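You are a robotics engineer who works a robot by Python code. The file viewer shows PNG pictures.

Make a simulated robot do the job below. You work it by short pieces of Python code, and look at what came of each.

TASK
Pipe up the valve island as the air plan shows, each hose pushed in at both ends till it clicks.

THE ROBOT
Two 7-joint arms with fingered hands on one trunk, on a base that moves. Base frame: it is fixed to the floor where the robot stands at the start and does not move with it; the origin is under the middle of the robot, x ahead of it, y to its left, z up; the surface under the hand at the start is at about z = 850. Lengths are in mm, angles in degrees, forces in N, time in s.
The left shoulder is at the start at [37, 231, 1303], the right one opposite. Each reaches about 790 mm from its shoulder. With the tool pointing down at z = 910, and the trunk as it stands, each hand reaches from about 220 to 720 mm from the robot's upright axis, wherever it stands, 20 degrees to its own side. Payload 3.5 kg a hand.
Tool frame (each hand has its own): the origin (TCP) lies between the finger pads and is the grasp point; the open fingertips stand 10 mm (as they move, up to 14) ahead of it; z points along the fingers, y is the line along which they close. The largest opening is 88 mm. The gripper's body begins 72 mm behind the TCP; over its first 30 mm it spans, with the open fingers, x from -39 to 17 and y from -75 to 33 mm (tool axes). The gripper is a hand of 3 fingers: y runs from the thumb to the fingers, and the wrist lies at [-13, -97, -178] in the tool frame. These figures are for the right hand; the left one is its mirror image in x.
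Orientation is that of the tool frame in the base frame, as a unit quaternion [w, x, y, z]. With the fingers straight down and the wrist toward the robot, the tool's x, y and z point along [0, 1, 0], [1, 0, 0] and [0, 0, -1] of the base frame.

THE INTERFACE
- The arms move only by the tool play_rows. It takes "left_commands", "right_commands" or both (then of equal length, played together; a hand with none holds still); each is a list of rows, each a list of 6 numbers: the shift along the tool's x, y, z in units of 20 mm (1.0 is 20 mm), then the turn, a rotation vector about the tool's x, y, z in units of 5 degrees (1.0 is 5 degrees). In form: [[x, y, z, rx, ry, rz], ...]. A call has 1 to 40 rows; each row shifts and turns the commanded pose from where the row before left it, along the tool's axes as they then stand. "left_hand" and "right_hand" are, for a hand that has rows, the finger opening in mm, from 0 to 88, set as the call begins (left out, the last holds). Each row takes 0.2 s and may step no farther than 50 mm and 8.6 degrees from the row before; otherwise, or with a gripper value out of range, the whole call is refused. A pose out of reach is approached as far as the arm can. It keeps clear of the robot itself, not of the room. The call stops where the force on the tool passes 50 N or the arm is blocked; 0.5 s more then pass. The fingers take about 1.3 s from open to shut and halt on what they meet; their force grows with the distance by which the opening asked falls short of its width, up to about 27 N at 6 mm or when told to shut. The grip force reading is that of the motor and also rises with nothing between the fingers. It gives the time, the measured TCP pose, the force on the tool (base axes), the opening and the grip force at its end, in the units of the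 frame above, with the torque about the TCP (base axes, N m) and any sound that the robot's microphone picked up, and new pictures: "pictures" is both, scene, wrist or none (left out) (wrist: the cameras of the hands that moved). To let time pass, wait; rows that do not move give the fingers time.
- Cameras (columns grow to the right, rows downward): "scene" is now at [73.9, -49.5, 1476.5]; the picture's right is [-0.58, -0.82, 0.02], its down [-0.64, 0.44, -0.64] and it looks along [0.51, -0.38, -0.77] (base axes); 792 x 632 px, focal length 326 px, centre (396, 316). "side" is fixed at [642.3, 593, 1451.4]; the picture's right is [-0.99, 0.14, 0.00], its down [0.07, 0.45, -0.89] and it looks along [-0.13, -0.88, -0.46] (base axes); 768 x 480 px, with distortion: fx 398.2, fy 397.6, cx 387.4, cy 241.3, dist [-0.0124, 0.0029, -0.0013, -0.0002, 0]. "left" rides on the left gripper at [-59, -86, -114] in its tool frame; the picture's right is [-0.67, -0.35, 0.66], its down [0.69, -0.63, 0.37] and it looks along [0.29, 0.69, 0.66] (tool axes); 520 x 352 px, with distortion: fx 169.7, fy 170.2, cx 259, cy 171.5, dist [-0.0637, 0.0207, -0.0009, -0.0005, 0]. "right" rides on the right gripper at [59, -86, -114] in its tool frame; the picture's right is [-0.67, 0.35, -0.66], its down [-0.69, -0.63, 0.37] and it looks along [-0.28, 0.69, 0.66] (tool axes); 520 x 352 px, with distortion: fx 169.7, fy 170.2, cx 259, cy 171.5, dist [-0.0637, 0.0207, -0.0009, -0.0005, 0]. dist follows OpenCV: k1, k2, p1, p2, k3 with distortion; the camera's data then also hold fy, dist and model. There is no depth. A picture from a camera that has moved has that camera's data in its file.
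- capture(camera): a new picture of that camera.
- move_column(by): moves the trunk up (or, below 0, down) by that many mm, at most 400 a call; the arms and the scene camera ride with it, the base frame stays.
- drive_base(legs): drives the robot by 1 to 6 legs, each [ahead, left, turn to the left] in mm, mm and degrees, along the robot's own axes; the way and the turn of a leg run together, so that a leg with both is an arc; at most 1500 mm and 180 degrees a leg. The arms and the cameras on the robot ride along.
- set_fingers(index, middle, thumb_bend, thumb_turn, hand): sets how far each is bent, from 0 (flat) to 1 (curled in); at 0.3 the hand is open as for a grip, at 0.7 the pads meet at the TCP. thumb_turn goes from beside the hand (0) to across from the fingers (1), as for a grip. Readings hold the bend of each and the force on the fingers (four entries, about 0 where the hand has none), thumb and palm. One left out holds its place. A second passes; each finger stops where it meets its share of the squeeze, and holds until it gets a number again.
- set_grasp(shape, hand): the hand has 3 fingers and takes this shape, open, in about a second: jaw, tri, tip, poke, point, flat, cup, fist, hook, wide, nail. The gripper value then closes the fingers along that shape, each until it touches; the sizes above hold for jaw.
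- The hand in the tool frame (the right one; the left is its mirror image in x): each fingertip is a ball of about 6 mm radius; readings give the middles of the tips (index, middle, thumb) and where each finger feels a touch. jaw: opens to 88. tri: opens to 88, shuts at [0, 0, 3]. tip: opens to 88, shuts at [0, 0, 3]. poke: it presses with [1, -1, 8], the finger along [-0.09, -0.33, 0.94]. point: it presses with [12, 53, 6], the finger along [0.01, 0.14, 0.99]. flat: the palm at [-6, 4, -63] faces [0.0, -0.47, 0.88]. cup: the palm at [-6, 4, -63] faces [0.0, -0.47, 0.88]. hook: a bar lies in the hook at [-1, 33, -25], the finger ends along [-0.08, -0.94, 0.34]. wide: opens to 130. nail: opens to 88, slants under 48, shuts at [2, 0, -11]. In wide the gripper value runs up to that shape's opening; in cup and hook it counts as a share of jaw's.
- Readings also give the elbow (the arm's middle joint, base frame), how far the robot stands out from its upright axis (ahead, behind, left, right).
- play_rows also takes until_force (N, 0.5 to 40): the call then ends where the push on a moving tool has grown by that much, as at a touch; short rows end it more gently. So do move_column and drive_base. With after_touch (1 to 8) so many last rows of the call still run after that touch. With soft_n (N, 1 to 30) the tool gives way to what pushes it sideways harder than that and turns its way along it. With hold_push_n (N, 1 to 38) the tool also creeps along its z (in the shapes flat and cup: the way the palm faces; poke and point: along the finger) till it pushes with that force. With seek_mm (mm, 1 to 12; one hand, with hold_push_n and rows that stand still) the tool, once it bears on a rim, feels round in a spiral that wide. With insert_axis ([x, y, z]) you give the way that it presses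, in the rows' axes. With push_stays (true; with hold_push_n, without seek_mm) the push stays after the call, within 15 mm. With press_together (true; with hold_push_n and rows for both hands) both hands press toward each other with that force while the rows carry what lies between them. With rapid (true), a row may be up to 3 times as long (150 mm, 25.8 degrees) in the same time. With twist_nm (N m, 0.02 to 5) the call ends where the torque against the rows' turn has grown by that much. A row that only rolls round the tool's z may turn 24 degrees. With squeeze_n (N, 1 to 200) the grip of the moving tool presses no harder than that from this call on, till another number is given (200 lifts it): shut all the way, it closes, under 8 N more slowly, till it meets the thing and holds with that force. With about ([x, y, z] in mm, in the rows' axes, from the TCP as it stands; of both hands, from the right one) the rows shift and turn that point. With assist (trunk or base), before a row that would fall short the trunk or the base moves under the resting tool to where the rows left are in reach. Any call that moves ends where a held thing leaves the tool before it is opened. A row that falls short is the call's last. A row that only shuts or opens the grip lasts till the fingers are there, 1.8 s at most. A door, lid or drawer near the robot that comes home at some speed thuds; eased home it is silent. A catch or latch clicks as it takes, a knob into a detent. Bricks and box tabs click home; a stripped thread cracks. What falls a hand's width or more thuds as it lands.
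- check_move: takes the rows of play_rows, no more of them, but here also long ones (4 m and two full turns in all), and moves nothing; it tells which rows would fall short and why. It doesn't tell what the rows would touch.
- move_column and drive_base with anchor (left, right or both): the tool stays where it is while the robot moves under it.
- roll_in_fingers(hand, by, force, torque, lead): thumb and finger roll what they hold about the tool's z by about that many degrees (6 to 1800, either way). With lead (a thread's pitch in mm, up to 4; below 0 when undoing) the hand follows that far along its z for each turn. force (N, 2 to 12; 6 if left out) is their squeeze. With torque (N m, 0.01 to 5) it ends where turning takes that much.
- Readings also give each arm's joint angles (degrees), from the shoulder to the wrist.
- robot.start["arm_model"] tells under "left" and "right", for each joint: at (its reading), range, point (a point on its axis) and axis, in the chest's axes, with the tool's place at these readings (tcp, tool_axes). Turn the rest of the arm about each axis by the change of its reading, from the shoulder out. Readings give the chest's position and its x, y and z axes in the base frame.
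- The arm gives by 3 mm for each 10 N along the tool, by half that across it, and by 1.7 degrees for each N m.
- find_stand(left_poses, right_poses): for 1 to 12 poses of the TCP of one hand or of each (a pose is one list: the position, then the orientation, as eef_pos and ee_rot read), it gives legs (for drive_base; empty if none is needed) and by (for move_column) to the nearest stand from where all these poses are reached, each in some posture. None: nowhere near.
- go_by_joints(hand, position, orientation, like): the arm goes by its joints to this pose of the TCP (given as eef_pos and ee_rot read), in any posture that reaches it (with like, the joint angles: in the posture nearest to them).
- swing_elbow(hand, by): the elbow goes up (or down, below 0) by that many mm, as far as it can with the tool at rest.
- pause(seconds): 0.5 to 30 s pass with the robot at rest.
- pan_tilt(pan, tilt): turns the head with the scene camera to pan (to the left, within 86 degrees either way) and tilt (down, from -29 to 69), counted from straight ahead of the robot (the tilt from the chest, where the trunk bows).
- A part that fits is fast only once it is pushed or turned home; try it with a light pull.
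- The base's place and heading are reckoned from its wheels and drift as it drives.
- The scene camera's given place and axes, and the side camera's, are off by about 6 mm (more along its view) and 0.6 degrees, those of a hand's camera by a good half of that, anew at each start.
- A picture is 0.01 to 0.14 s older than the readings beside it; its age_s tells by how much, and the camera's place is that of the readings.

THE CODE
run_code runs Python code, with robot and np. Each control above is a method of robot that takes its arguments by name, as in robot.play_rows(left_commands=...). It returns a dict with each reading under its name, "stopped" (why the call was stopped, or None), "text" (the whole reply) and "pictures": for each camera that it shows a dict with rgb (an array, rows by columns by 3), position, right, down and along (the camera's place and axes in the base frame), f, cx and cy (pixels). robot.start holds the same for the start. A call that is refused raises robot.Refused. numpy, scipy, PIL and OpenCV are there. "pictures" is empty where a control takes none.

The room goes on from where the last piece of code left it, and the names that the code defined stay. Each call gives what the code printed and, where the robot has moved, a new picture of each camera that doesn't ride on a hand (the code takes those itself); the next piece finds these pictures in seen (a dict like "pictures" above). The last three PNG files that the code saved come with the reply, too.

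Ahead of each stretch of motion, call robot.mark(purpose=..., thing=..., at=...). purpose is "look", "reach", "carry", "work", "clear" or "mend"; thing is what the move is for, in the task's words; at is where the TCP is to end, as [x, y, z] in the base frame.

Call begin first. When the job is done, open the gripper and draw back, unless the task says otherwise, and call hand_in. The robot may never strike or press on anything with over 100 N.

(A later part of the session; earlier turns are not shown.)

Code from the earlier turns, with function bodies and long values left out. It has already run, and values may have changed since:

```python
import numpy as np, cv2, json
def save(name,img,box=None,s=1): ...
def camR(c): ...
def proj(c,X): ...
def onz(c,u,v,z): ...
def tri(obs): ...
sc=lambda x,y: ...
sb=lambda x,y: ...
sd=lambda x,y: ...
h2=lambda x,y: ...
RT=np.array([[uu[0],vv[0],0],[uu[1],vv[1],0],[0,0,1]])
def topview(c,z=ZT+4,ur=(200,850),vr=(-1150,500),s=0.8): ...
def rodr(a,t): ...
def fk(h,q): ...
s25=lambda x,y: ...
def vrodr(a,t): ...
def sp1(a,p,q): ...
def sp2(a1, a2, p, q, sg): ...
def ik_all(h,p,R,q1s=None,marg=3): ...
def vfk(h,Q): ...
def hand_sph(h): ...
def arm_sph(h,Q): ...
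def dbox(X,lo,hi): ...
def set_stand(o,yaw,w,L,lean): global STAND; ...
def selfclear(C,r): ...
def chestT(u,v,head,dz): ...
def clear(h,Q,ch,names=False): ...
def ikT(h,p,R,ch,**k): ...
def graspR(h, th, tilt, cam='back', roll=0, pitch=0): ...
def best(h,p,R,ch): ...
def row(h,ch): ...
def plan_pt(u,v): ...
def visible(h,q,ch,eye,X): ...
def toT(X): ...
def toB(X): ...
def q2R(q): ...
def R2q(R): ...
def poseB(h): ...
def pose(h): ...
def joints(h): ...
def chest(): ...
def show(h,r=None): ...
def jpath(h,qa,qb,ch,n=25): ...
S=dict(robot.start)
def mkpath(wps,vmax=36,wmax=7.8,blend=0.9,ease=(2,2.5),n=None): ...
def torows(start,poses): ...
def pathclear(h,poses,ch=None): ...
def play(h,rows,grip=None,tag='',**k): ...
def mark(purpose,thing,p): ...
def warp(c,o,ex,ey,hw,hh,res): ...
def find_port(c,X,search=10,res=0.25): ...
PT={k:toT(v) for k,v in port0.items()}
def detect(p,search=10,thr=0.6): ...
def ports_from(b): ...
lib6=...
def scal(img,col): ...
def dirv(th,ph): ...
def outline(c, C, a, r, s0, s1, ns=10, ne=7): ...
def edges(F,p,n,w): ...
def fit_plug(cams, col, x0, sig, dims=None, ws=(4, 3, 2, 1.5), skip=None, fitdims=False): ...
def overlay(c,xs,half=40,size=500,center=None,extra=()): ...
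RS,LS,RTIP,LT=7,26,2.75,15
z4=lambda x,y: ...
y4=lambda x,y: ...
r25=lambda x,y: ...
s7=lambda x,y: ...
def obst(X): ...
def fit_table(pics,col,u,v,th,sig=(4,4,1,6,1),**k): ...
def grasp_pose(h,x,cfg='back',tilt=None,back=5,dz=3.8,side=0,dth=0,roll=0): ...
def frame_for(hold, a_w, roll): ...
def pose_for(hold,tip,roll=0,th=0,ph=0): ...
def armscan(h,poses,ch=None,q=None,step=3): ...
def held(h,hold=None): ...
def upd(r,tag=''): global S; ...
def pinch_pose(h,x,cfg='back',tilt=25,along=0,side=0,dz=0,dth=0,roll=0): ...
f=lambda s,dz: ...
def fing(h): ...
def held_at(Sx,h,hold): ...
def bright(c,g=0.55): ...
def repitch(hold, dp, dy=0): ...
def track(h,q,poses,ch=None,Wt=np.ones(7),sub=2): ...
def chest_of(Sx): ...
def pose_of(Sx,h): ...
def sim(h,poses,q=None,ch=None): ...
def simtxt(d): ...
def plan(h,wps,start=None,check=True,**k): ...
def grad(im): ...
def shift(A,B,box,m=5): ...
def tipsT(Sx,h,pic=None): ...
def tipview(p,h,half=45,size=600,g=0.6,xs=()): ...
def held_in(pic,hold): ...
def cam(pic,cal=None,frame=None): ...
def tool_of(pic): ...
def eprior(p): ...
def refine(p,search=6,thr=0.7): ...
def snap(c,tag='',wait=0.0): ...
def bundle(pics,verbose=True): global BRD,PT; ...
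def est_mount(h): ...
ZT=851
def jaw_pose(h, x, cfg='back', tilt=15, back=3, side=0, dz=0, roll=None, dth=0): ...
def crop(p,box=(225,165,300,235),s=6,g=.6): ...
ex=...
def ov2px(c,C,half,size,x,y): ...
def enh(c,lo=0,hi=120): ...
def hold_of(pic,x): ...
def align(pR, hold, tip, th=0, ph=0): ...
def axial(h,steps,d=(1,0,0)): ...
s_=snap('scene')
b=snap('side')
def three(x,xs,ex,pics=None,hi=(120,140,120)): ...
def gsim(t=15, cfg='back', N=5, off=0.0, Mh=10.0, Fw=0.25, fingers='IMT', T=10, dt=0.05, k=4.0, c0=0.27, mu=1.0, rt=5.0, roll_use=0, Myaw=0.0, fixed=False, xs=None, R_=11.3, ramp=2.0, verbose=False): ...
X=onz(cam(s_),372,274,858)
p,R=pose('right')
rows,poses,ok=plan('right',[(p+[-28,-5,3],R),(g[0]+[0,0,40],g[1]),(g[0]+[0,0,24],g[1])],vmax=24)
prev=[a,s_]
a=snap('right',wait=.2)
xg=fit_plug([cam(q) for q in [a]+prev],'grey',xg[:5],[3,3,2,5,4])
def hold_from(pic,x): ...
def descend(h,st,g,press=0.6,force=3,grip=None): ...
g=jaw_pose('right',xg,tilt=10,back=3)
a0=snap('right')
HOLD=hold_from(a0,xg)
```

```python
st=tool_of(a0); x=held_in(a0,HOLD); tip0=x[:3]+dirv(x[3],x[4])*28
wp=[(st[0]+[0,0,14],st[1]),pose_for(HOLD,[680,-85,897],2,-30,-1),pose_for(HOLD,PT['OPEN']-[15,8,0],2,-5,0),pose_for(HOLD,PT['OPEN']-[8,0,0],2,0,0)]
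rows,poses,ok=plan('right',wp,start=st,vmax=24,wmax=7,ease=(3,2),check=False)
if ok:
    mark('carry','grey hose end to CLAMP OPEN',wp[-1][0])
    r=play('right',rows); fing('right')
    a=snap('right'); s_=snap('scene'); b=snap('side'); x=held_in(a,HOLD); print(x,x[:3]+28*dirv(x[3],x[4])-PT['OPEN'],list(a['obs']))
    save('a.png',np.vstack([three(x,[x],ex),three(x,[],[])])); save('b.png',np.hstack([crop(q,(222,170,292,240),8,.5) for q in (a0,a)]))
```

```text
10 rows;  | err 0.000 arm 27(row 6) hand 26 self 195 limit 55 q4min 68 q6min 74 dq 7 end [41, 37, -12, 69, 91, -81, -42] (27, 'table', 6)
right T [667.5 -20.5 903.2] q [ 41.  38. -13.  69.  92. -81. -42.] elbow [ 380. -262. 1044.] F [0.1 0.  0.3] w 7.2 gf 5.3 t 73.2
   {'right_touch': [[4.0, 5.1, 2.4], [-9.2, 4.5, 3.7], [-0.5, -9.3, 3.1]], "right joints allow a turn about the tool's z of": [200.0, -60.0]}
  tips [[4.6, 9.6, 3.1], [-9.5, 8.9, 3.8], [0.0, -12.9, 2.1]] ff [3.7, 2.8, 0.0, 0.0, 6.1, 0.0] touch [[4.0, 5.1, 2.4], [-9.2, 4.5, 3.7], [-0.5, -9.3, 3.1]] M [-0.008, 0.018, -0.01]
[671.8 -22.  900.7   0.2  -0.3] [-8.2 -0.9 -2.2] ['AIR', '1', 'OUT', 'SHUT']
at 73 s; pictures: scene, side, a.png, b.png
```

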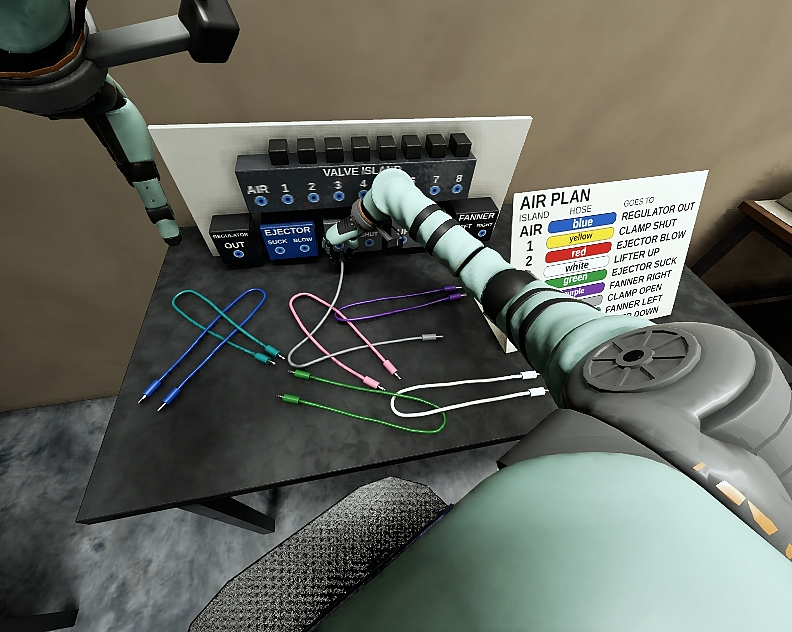

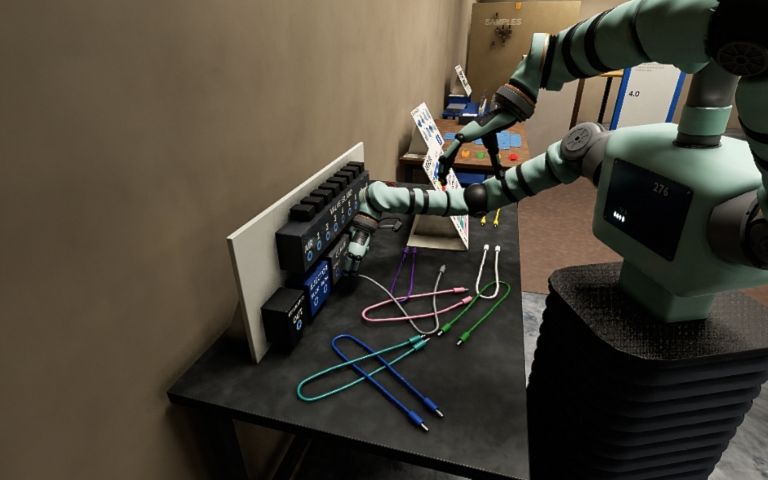

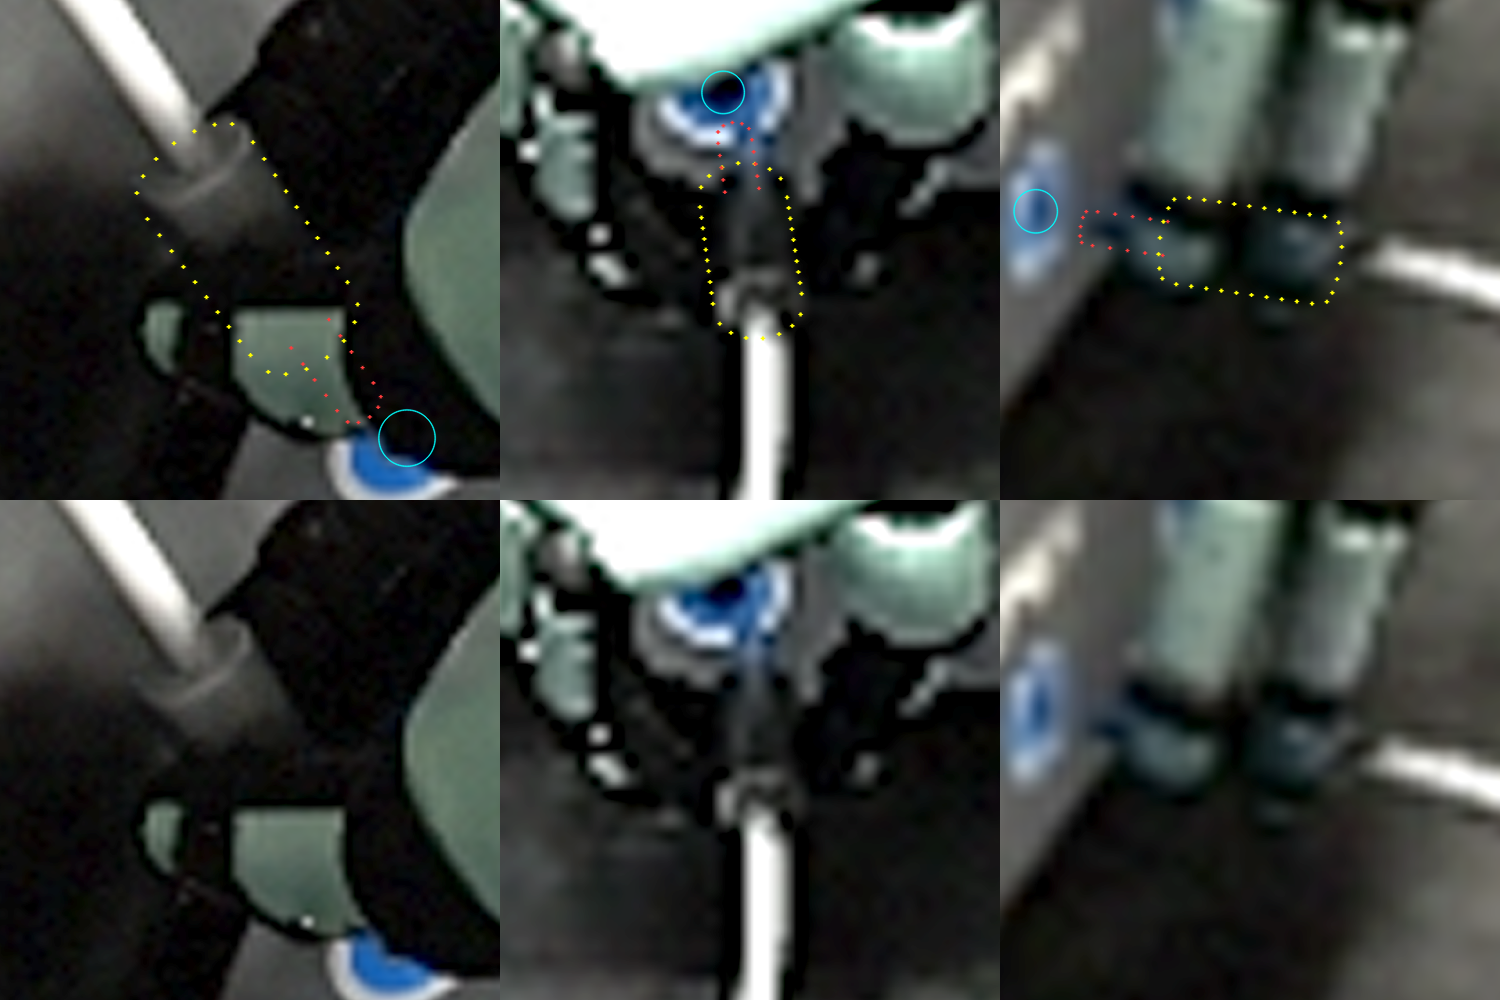

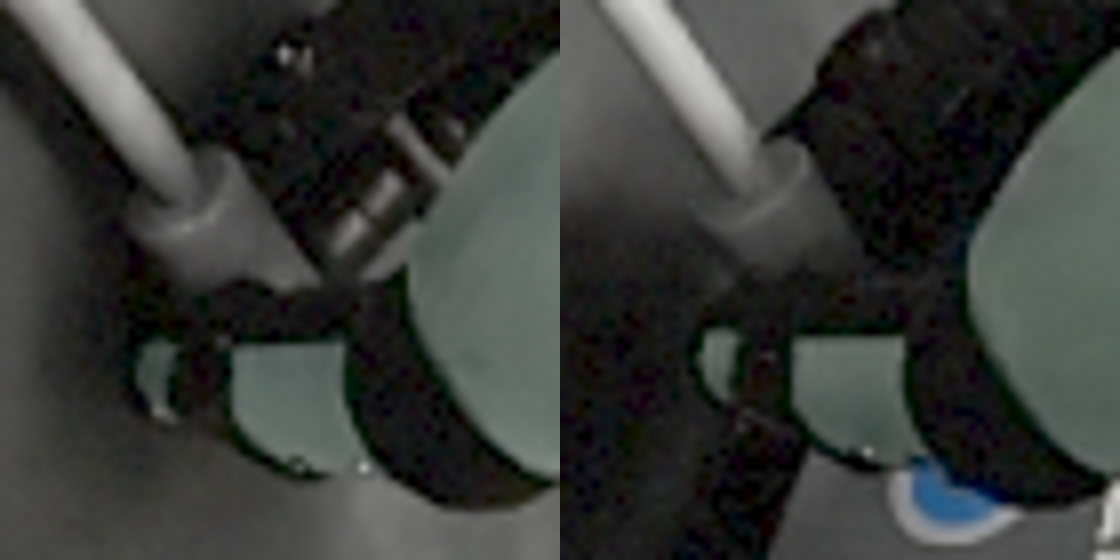

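```python
x2=x.copy(); x2[1]-=0.6; x2[3]-=3; x2[4]+=0.5
H2=hold_of(a,x2); st=tool_of(a)
def ins_rows(st,hold,port,d0=-4,d1=16,step=2.5,off=(0,0),th=0,ph=0):
    poses=[align(st,hold,port+[d,off[0],off[1]],th,ph) for d in [d0-1,d0]+list(np.arange(d0+step,d1+.01,step))]
    return torows(st,poses),poses
def tip_of(x): return np.array(x[:3])+(LS/2+LT)*dirv(x[3],x[4])
rows,poses=ins_rows(st,H2,PT['OPEN'])
mark('work','grey hose end into CLAMP OPEN',poses[-1][0])
r=play('right',rows,until_force=3); fing('right')
a=snap('right'); s_=snap('scene'); b=snap('side'); x=held_in(a,H2); print(x,tip_of(x)-PT['OPEN'])
save('a.png',np.vstack([three(x,[x],ex),three(x,[],[])]))
```

```text
right T [681.7 -18.9 907.1] q [ 45.  37. -13.  62.  94. -82. -48.] elbow [ 388. -250. 1054.] F [-1.4 -0.1 -1. ] w 5.2 gf 5.0 t 75.3
  STOPPED stopped in row 8 (right hand): the force on the tool changed by as much as was asked; the commanded pose now lies on the row's line, as far along as the tool got
   {'right_touch': [[5.5, 5.9, 3.2], [-9.2, 5.0, 2.8], [0.1, -7.2, 3.4]], "right joints allow a turn about the tool's z of": [200.0, -40.0], 'stopped in row 8 (right hand)': "the force on the tool changed by as much as was asked; the commanded pose now lies on the row's line, as far along as the tool got"}
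  tips [[5.5, 10.1, 3.2], [-9.5, 8.9, 3.8], [0.0, -12.9, 2.1]] ff [3.2, 3.0, 0.0, 0.0, 6.1, 0.0] touch [[5.5, 5.9, 3.2], [-9.2, 5.0, 2.8], [0.1, -7.2, 3.4]] M [-0.015, -0.04, -0.06]
[685.  -19.8 903.1  -0.    0.2] [4.9 1.2 0.3]
at 75 s; pictures: scene, side, a.png
```

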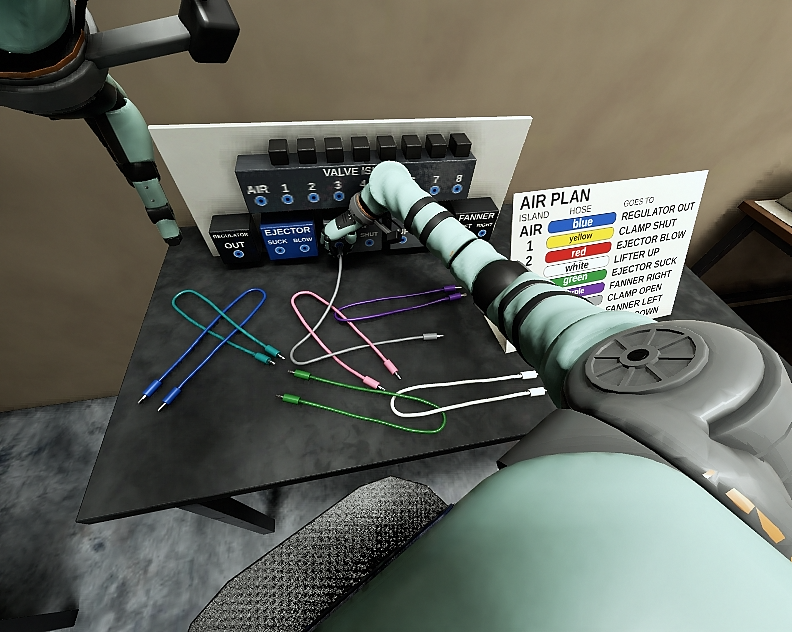

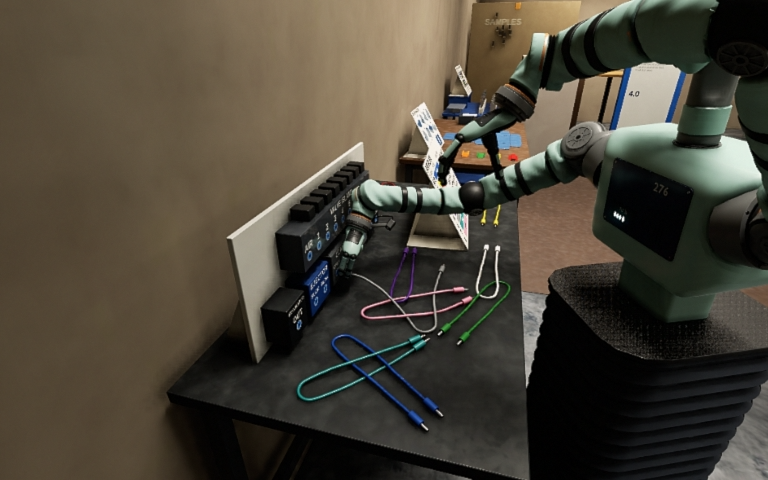

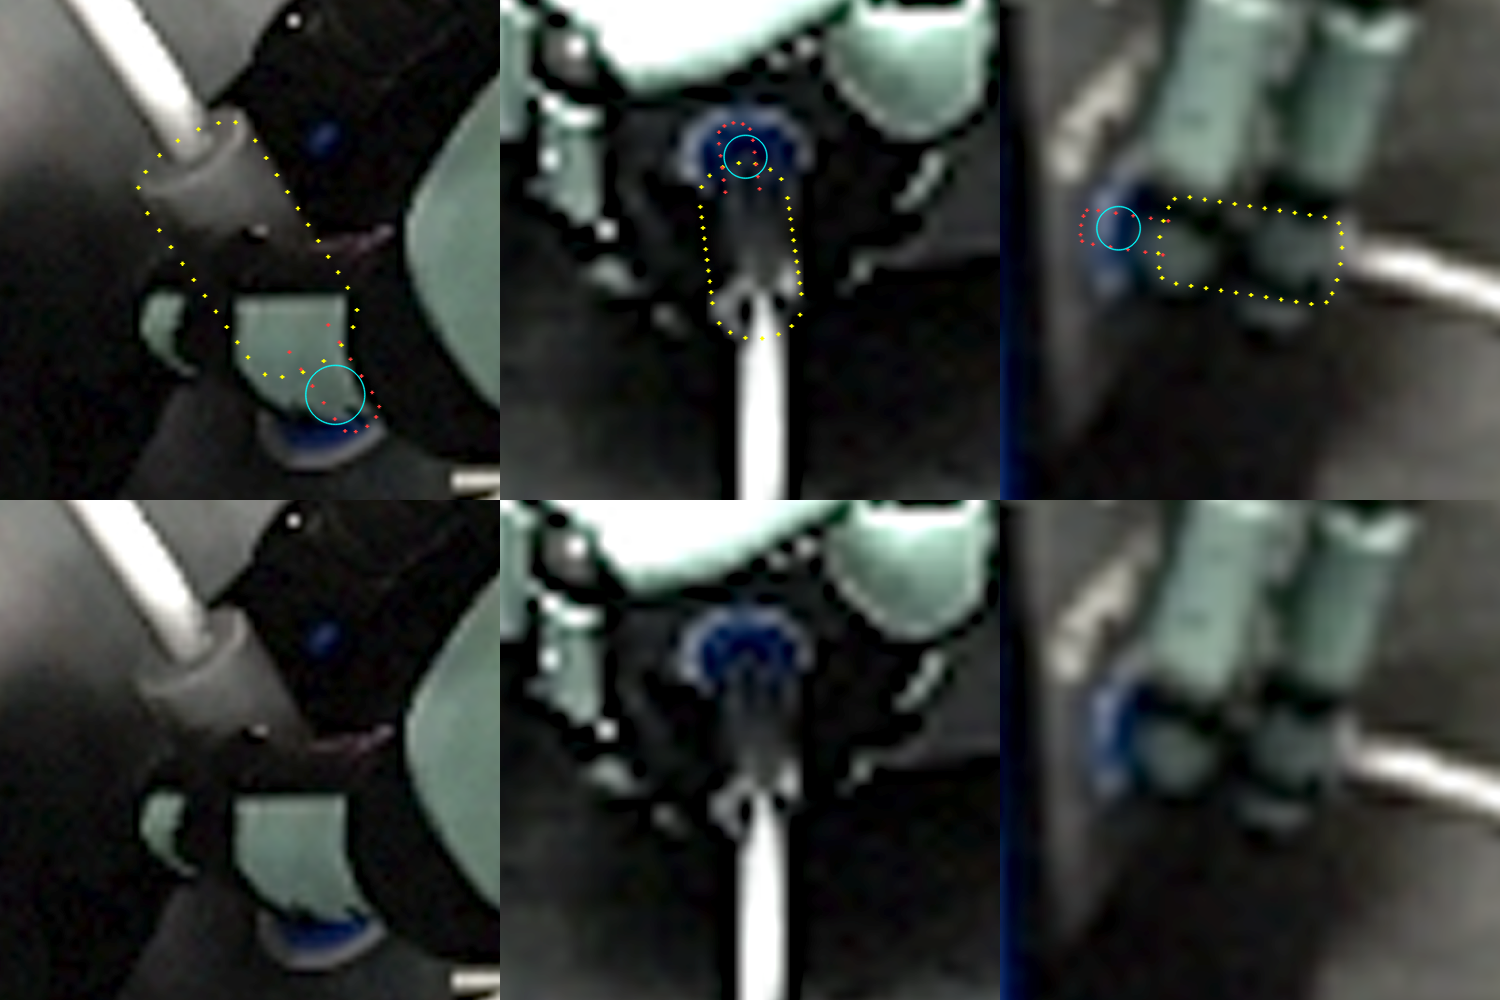

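```python
st=tool_of(a); tp=tip_of(x); base=np.array([tp[0],PT['OPEN'][1]+0.6,PT['OPEN'][2]])
poses=[align(st,H2,base+[d,0,0],0,min(2.5,d*0.6)) for d in np.arange(1,17.1,2)]
print(pathclear('right',poses[:6]))
r=play('right',torows(st,poses),grip=0,squeeze_n=20,until_force=18); fing('right'); print(r['text'][-900:])
a=snap('right'); s_=snap('scene'); b=snap('side'); x=held_in(a,H2); print(x,tip_of(x)-PT['OPEN'])
save('a.png',np.vstack([three(x,[x],ex),three(x,[],[])]))
```

```text
((7, 'island', 2), (7, 'island', 2))
right T [694.3 -17.4 905.7] q [ 47.  36. -12.  58.  93. -80. -53.] elbow [ 393. -238. 1060.] F [-14.9   0.2   0.6] w 5.3 gf 19.4 t 77.4
   {'right_touch': [[6.1, 5.9, 2.8], [-9.7, 6.4, 5.4], [1.8, -7.5, 3.2]], "right joints allow a turn about the tool's z of": [190.0, -30.0], 'heard': 'snap'}
  tips [[5.4, 9.2, 3.7], [-7.6, 10.4, 4.1], [3.5, -11.6, 2.9]] ff [12.8, 11.8, 0.0, 0.0, 21.4, 0.0] touch [[6.1, 5.9, 2.8], [-9.7, 6.4, 5.4], [1.8, -7.5, 3.2]] M [-0.044, 0.024, 0.07]
ht_eef_pos: [628.2, -296.2, 905.7]
right_ee_rot: [0.155, 0.179, 0.971, -0.012]
right_ft_force: [-13.6, 6.2, 0.6]
right_moment: [-0.03, 0.04, 0.07]
right_gripper_width: 5.3
right_grip_force: 19.4
right_shape: jaw
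right_bend: [0.67, 0.67, 0.66, 1.0]
right_finger forces: [12.8, 11.8, 0.0, 0.0, 21.4, 0.0]
right_fingertips: [[5.4, 9.2, 3.7], [-7.6, 10.4, 4.1], [3.5, -11.6, 2.9]]
right_touch: [[6.1, 5.9, 2.8], [-9.7, 6.4, 5.4], [1.8, -7.5, 3.2]]
right_joint angles: [46.7, 36.1, -12.3, 58.0, 93.1, -80.3, -52.6]
right_elbow: [263.7, -377.0, 1059.7]
right joints allow a turn about the tool's z of: [190.0, -30.0]
trunk travel left (down, up): [-290.0, 164.0]
robot x, y, heading: [-1.7, -0.8, -0.1]
stands out: [650.0, 230.0, 318.0, 451.0]
chest position: [-8.2, -0.4, 1213.6]
chest axes: [[0.9973, 0.0, -0.0738], [0.0, 1.0, 0.0001], [0.0738, -0.0001, 0.9973]]
head pan, tilt: [-35.2, 49.0]
heard: snap
[698.2 -20.5 902.2   0.1   2.3] [18.1  0.5  0.5]
at 77 s; pictures: scene, side, a.png
```

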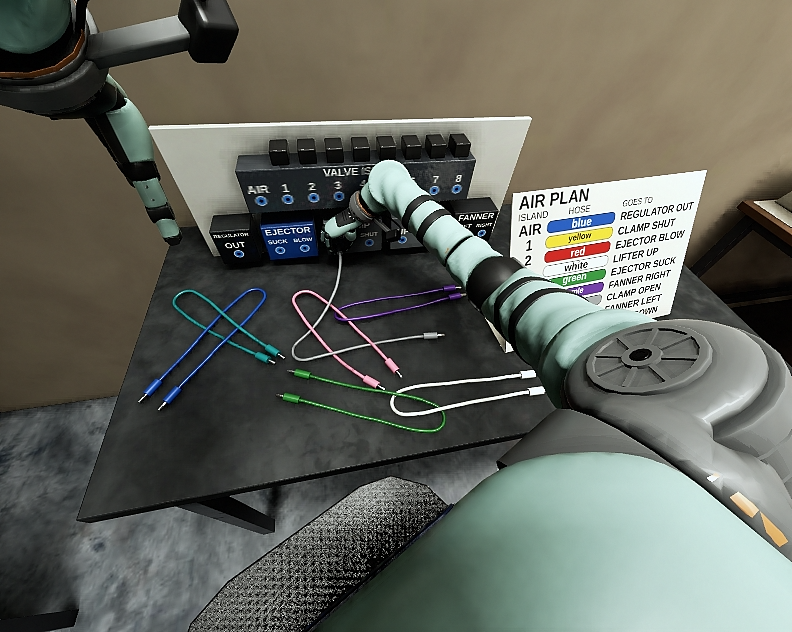

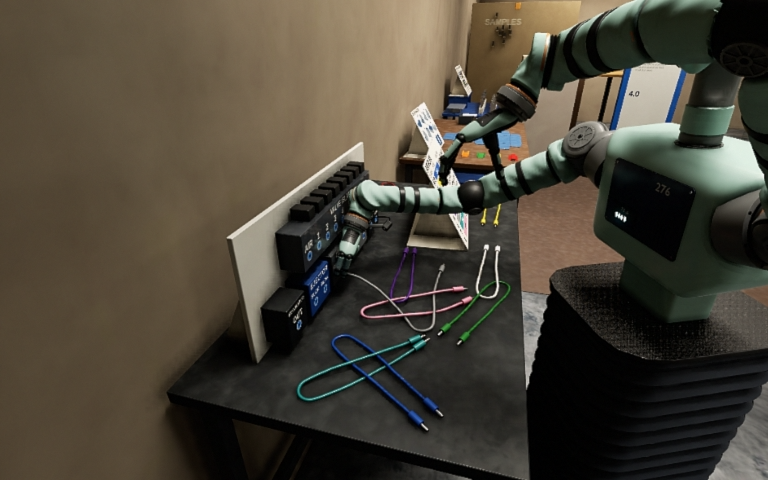

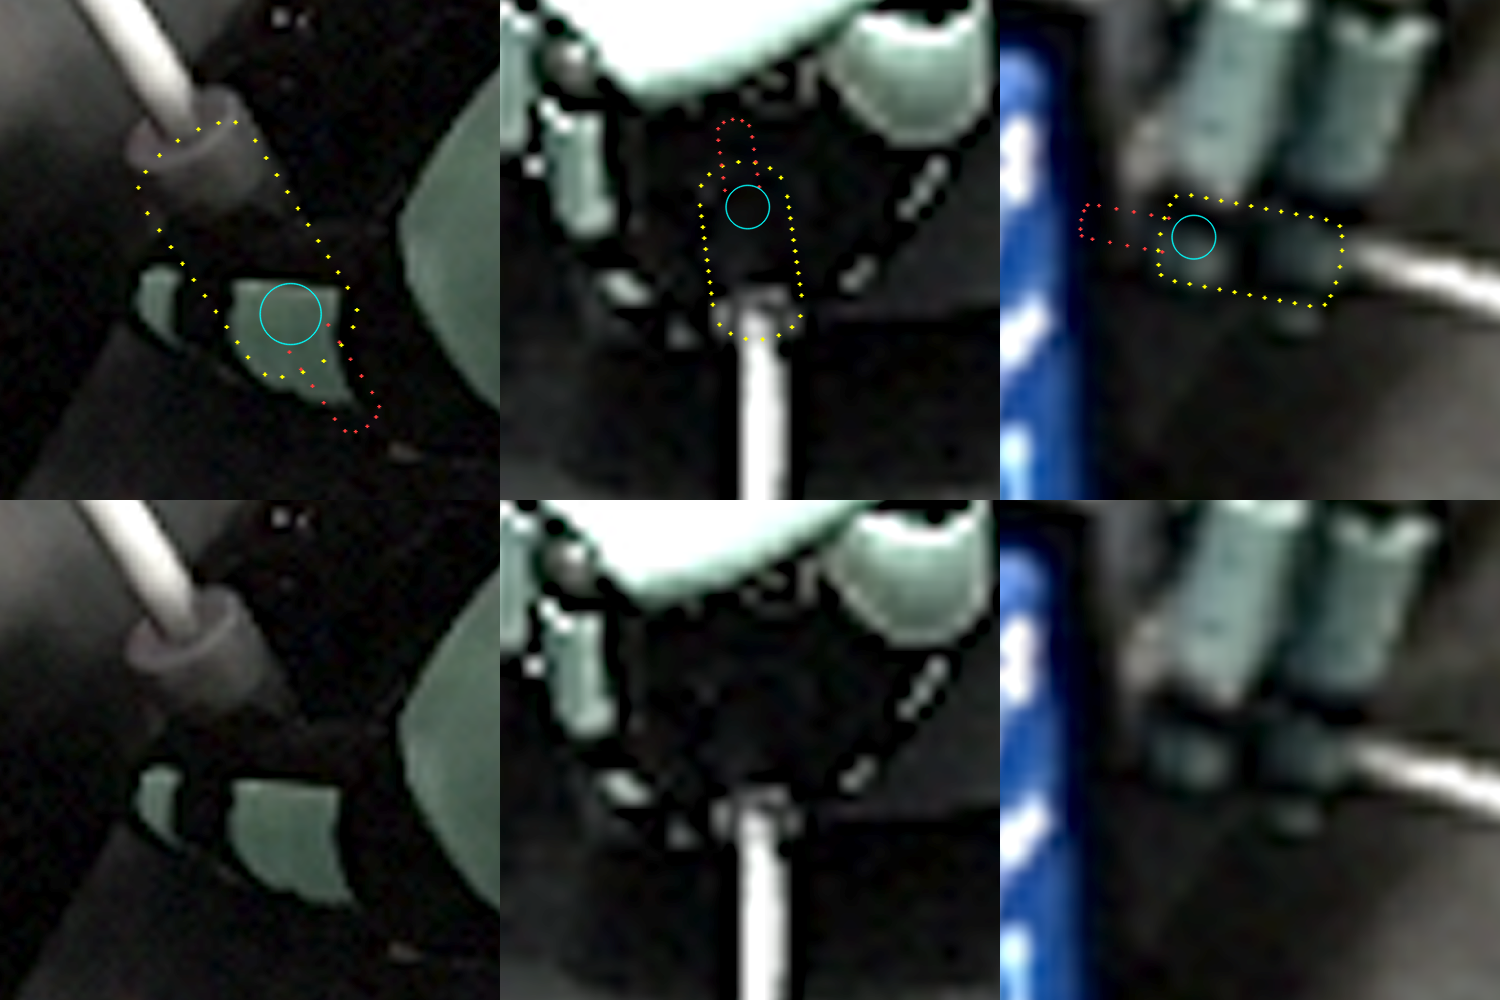

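```python
r=play('right',axial('right',[-3,-3,-2.5,0,0])); fing('right'); print(np.array(S['right_mean force'])@RT)
a=snap('right'); x=held_in(a,H2); print(tip_of(x)-PT['OPEN'])
```

```text
right T [689.7 -18.3 903.9] q [ 45.  37. -12.  62.  93. -80. -51.] elbow [ 391. -243. 1054.] F [ 3.7 -0.8  0.1] w 4.6 gf 19.3 t 78.9
   {'left_mean force': [0.02, 0.02, 0.18], 'right_mean force': [1.73, -1.23, -0.04], 'right_touch': [[5.5, 5.2, 2.7], [-10.3, 4.8, 4.0], [-1.1, -8.0, 1.9]], "right joints allow a turn about the tool's z of": [200.0, -40.0]}
  tips [[7.0, 7.5, 3.8], [-10.6, 9.0, 4.4], [-1.4, -12.2, 3.0]] ff [10.4, 8.3, 0.0, 0.1, 18.5, 0.1] touch [[5.5, 5.2, 2.7], [-10.3, 4.8, 4.0], [-1.1, -8.0, 1.9]] M [0.025, -0.033, -0.04]
[ 2.1 -0.4 -0. ]
[14.2 -0.3 -0.4]
at 79 s; pictures: scene, side
```

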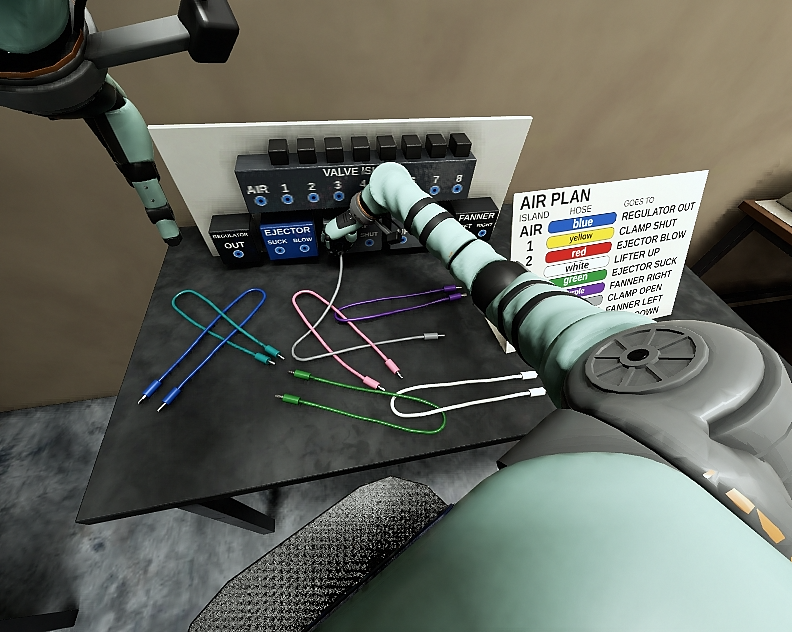

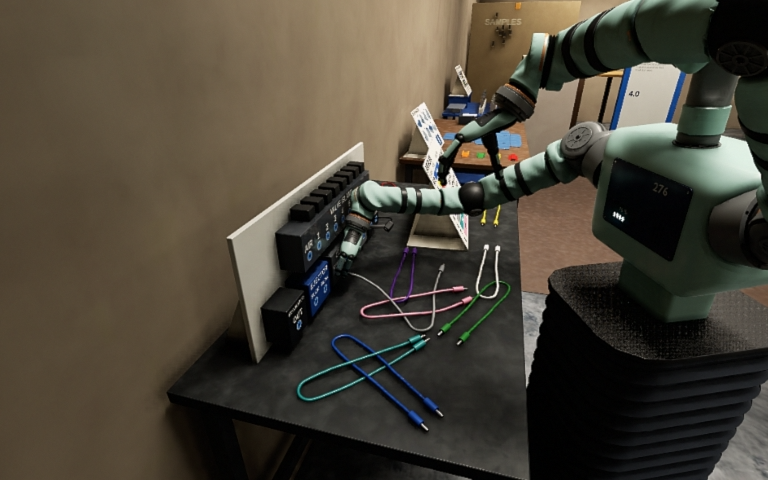

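```python
p,R=pose('right')
Rdef=RT.T@np.array([[0,1,0],[1,0,0],[0,0,-1.]])
park=(toT([150,-410,1020]),Rdef)
wps=[(p+[-8,0,26],R),(p+[-70,-10,70],R),(np.array([430,-150,1020.]),graspR('right',-45,10)),park]
rows,poses,ok=plan('right',wps)
rows=[[0]*6]+rows
if ok:
    mark('clear','grey hose end',park[0])
    r=play('right',rows,grip=30,squeeze_n=200)
    s_=snap('scene',wait=.2); b=snap('side')
def top(pic,uc=520,vc=-130,hu=290,hv=560,res=0.8,z=None,grid=100):
    im=np.ascontiguousarray(warp(bright(cam(pic),.68),[uc,vc,z or ZT+5],[0,-1,0],[-1,0,0],hv,hu,res))
    for u in range(int(np.ceil((uc-hu)/grid))*grid,int(uc+hu),grid):
        y=int((uc+hu-u)/res); cv2.putText(im,str(u),(2,y+4),0,0.42,(255,255,0),1)
        for v in range(int(np.ceil((vc-hv)/grid))*grid,int(vc+hv),grid): cv2.circle(im,(int((vc+hv-v)/res),y),1,(255,255,0),-1)
    for v in range(int(np.ceil((vc-hv)/grid))*grid,int(vc+hv),grid): cv2.putText(im,str(v),(int((vc+hv-v)/res)-14,im.shape[0]-4),0,0.42,(255,255,0),1)
    return im
save('a.png',top(s_))
```

```text
18 rows; right hand would fall short: row 12, 13, 14, 15, 16, 17 (row 12: joint 1, 4 at its end (1 is at the shoulder); short by 35.0 mm and 5.0 degrees; the last pose is in reach with the trunk moved by 100.0 mm; with assist the robot looks for a place from which the rows are in reach) | err 0.323 arm 23(row 2) hand 12 self 133 limit 0 q4min 63 q6min 80 dq 12 end [-55, 31, 63, 144, 106, -87, 23] (13, 'island', 3)
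at 79 s; pictures: scene, side, a.png
```

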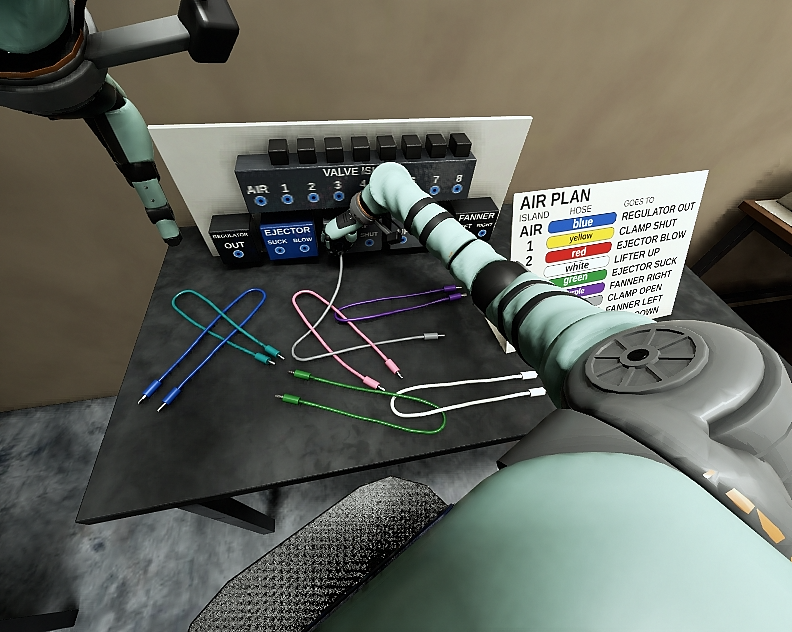

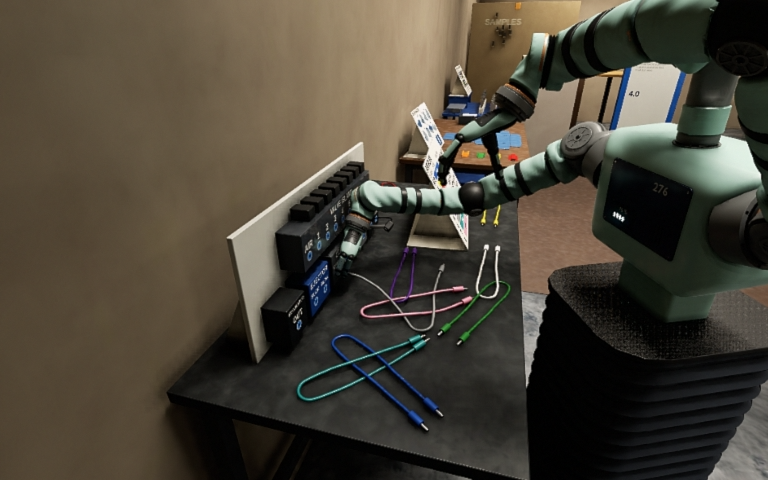

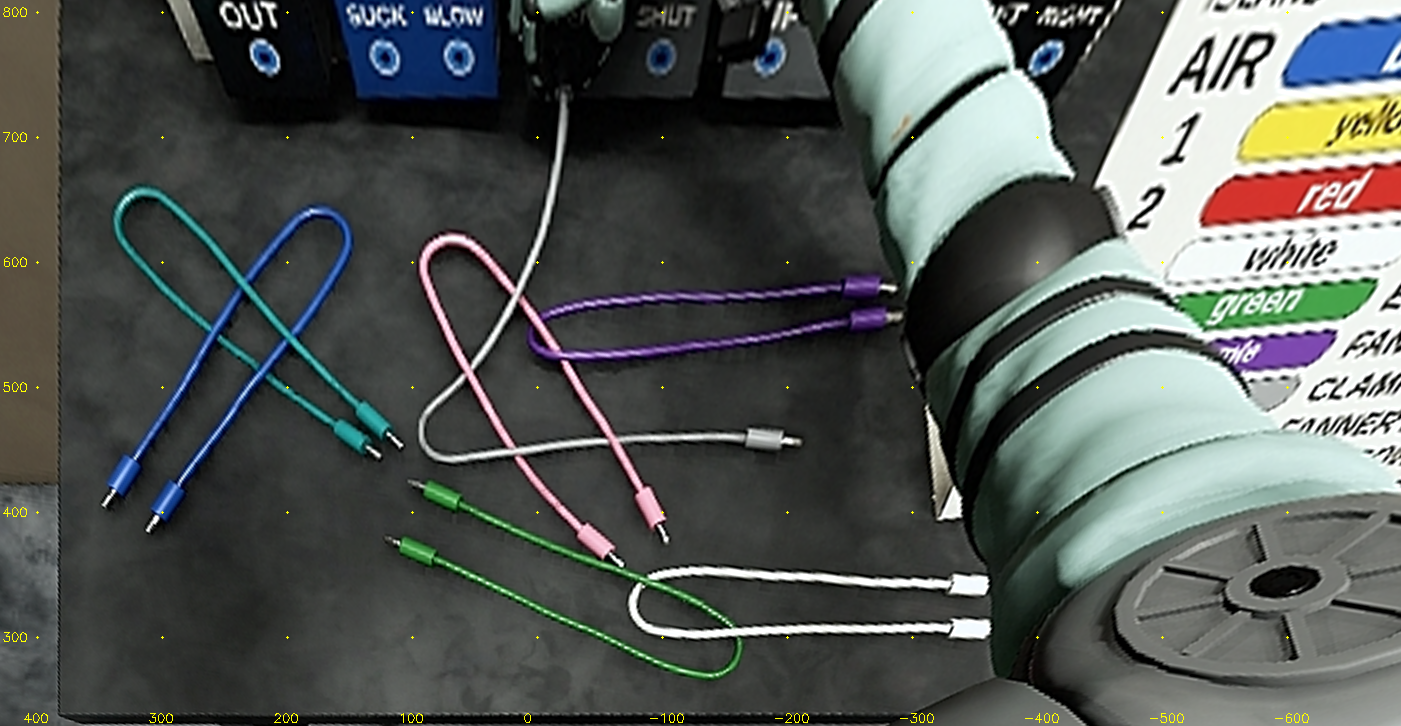

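```python
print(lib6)
s_=snap('scene'); b=snap('side')
save('a.png',top(s_)); save('b.png',b['rgb'],s=1.6); save('c.png',s_['rgb'],s=1.5)
```

```text
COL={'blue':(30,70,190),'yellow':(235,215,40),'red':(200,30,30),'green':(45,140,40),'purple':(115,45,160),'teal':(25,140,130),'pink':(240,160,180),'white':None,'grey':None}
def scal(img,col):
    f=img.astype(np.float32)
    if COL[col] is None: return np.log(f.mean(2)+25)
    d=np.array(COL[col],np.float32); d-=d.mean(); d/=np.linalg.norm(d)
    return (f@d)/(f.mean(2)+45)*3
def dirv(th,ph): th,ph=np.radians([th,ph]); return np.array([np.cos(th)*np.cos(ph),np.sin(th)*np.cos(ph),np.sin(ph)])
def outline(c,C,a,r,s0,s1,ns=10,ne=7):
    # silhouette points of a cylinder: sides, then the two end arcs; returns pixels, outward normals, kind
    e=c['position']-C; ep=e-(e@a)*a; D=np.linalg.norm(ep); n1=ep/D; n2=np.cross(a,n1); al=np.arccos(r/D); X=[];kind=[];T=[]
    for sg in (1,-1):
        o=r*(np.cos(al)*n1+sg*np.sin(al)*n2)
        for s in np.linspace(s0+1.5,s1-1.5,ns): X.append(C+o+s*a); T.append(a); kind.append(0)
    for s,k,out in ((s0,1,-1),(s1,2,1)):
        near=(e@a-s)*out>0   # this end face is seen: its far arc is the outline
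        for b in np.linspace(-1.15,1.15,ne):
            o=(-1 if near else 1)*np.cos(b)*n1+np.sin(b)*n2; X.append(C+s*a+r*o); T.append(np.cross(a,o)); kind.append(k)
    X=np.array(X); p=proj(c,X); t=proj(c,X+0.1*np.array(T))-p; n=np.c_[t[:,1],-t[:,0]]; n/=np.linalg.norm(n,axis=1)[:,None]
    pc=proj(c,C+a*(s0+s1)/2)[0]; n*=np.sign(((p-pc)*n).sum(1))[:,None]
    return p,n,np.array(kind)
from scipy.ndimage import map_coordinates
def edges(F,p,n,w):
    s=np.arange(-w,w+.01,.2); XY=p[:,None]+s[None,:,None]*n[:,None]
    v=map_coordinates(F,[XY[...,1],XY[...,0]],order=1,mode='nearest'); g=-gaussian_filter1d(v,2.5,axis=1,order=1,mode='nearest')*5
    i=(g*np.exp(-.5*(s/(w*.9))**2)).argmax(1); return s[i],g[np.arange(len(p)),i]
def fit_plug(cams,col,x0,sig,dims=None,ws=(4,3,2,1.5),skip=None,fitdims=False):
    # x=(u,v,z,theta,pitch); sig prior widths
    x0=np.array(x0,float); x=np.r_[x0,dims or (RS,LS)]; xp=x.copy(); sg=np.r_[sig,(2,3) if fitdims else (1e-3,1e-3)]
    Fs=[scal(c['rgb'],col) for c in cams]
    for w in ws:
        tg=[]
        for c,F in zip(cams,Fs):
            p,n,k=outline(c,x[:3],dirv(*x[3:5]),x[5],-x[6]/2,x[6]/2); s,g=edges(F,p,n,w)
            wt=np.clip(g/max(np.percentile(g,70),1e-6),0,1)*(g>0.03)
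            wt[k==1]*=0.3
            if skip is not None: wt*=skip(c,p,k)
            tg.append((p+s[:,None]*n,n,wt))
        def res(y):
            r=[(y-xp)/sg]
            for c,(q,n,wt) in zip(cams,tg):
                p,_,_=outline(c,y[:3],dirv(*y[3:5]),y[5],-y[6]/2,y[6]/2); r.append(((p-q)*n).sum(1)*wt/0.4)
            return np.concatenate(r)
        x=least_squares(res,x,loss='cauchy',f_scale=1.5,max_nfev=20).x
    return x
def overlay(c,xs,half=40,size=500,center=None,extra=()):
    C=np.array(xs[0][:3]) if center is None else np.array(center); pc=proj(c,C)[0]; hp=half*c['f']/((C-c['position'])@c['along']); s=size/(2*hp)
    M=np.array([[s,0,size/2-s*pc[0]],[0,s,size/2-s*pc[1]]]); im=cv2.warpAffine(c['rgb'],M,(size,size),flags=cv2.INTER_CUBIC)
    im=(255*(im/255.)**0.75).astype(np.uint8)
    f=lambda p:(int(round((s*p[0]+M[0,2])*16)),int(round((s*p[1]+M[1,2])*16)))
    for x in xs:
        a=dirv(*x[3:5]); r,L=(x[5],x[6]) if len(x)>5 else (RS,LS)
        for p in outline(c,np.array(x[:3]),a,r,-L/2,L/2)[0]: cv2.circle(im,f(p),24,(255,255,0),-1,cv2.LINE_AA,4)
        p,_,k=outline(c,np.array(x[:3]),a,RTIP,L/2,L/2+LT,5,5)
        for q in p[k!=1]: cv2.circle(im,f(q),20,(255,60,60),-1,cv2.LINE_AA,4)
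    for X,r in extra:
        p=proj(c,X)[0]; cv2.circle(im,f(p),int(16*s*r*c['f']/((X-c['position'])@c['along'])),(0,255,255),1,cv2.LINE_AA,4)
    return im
at 79 s; pictures: a.png, b.png, c.png
```

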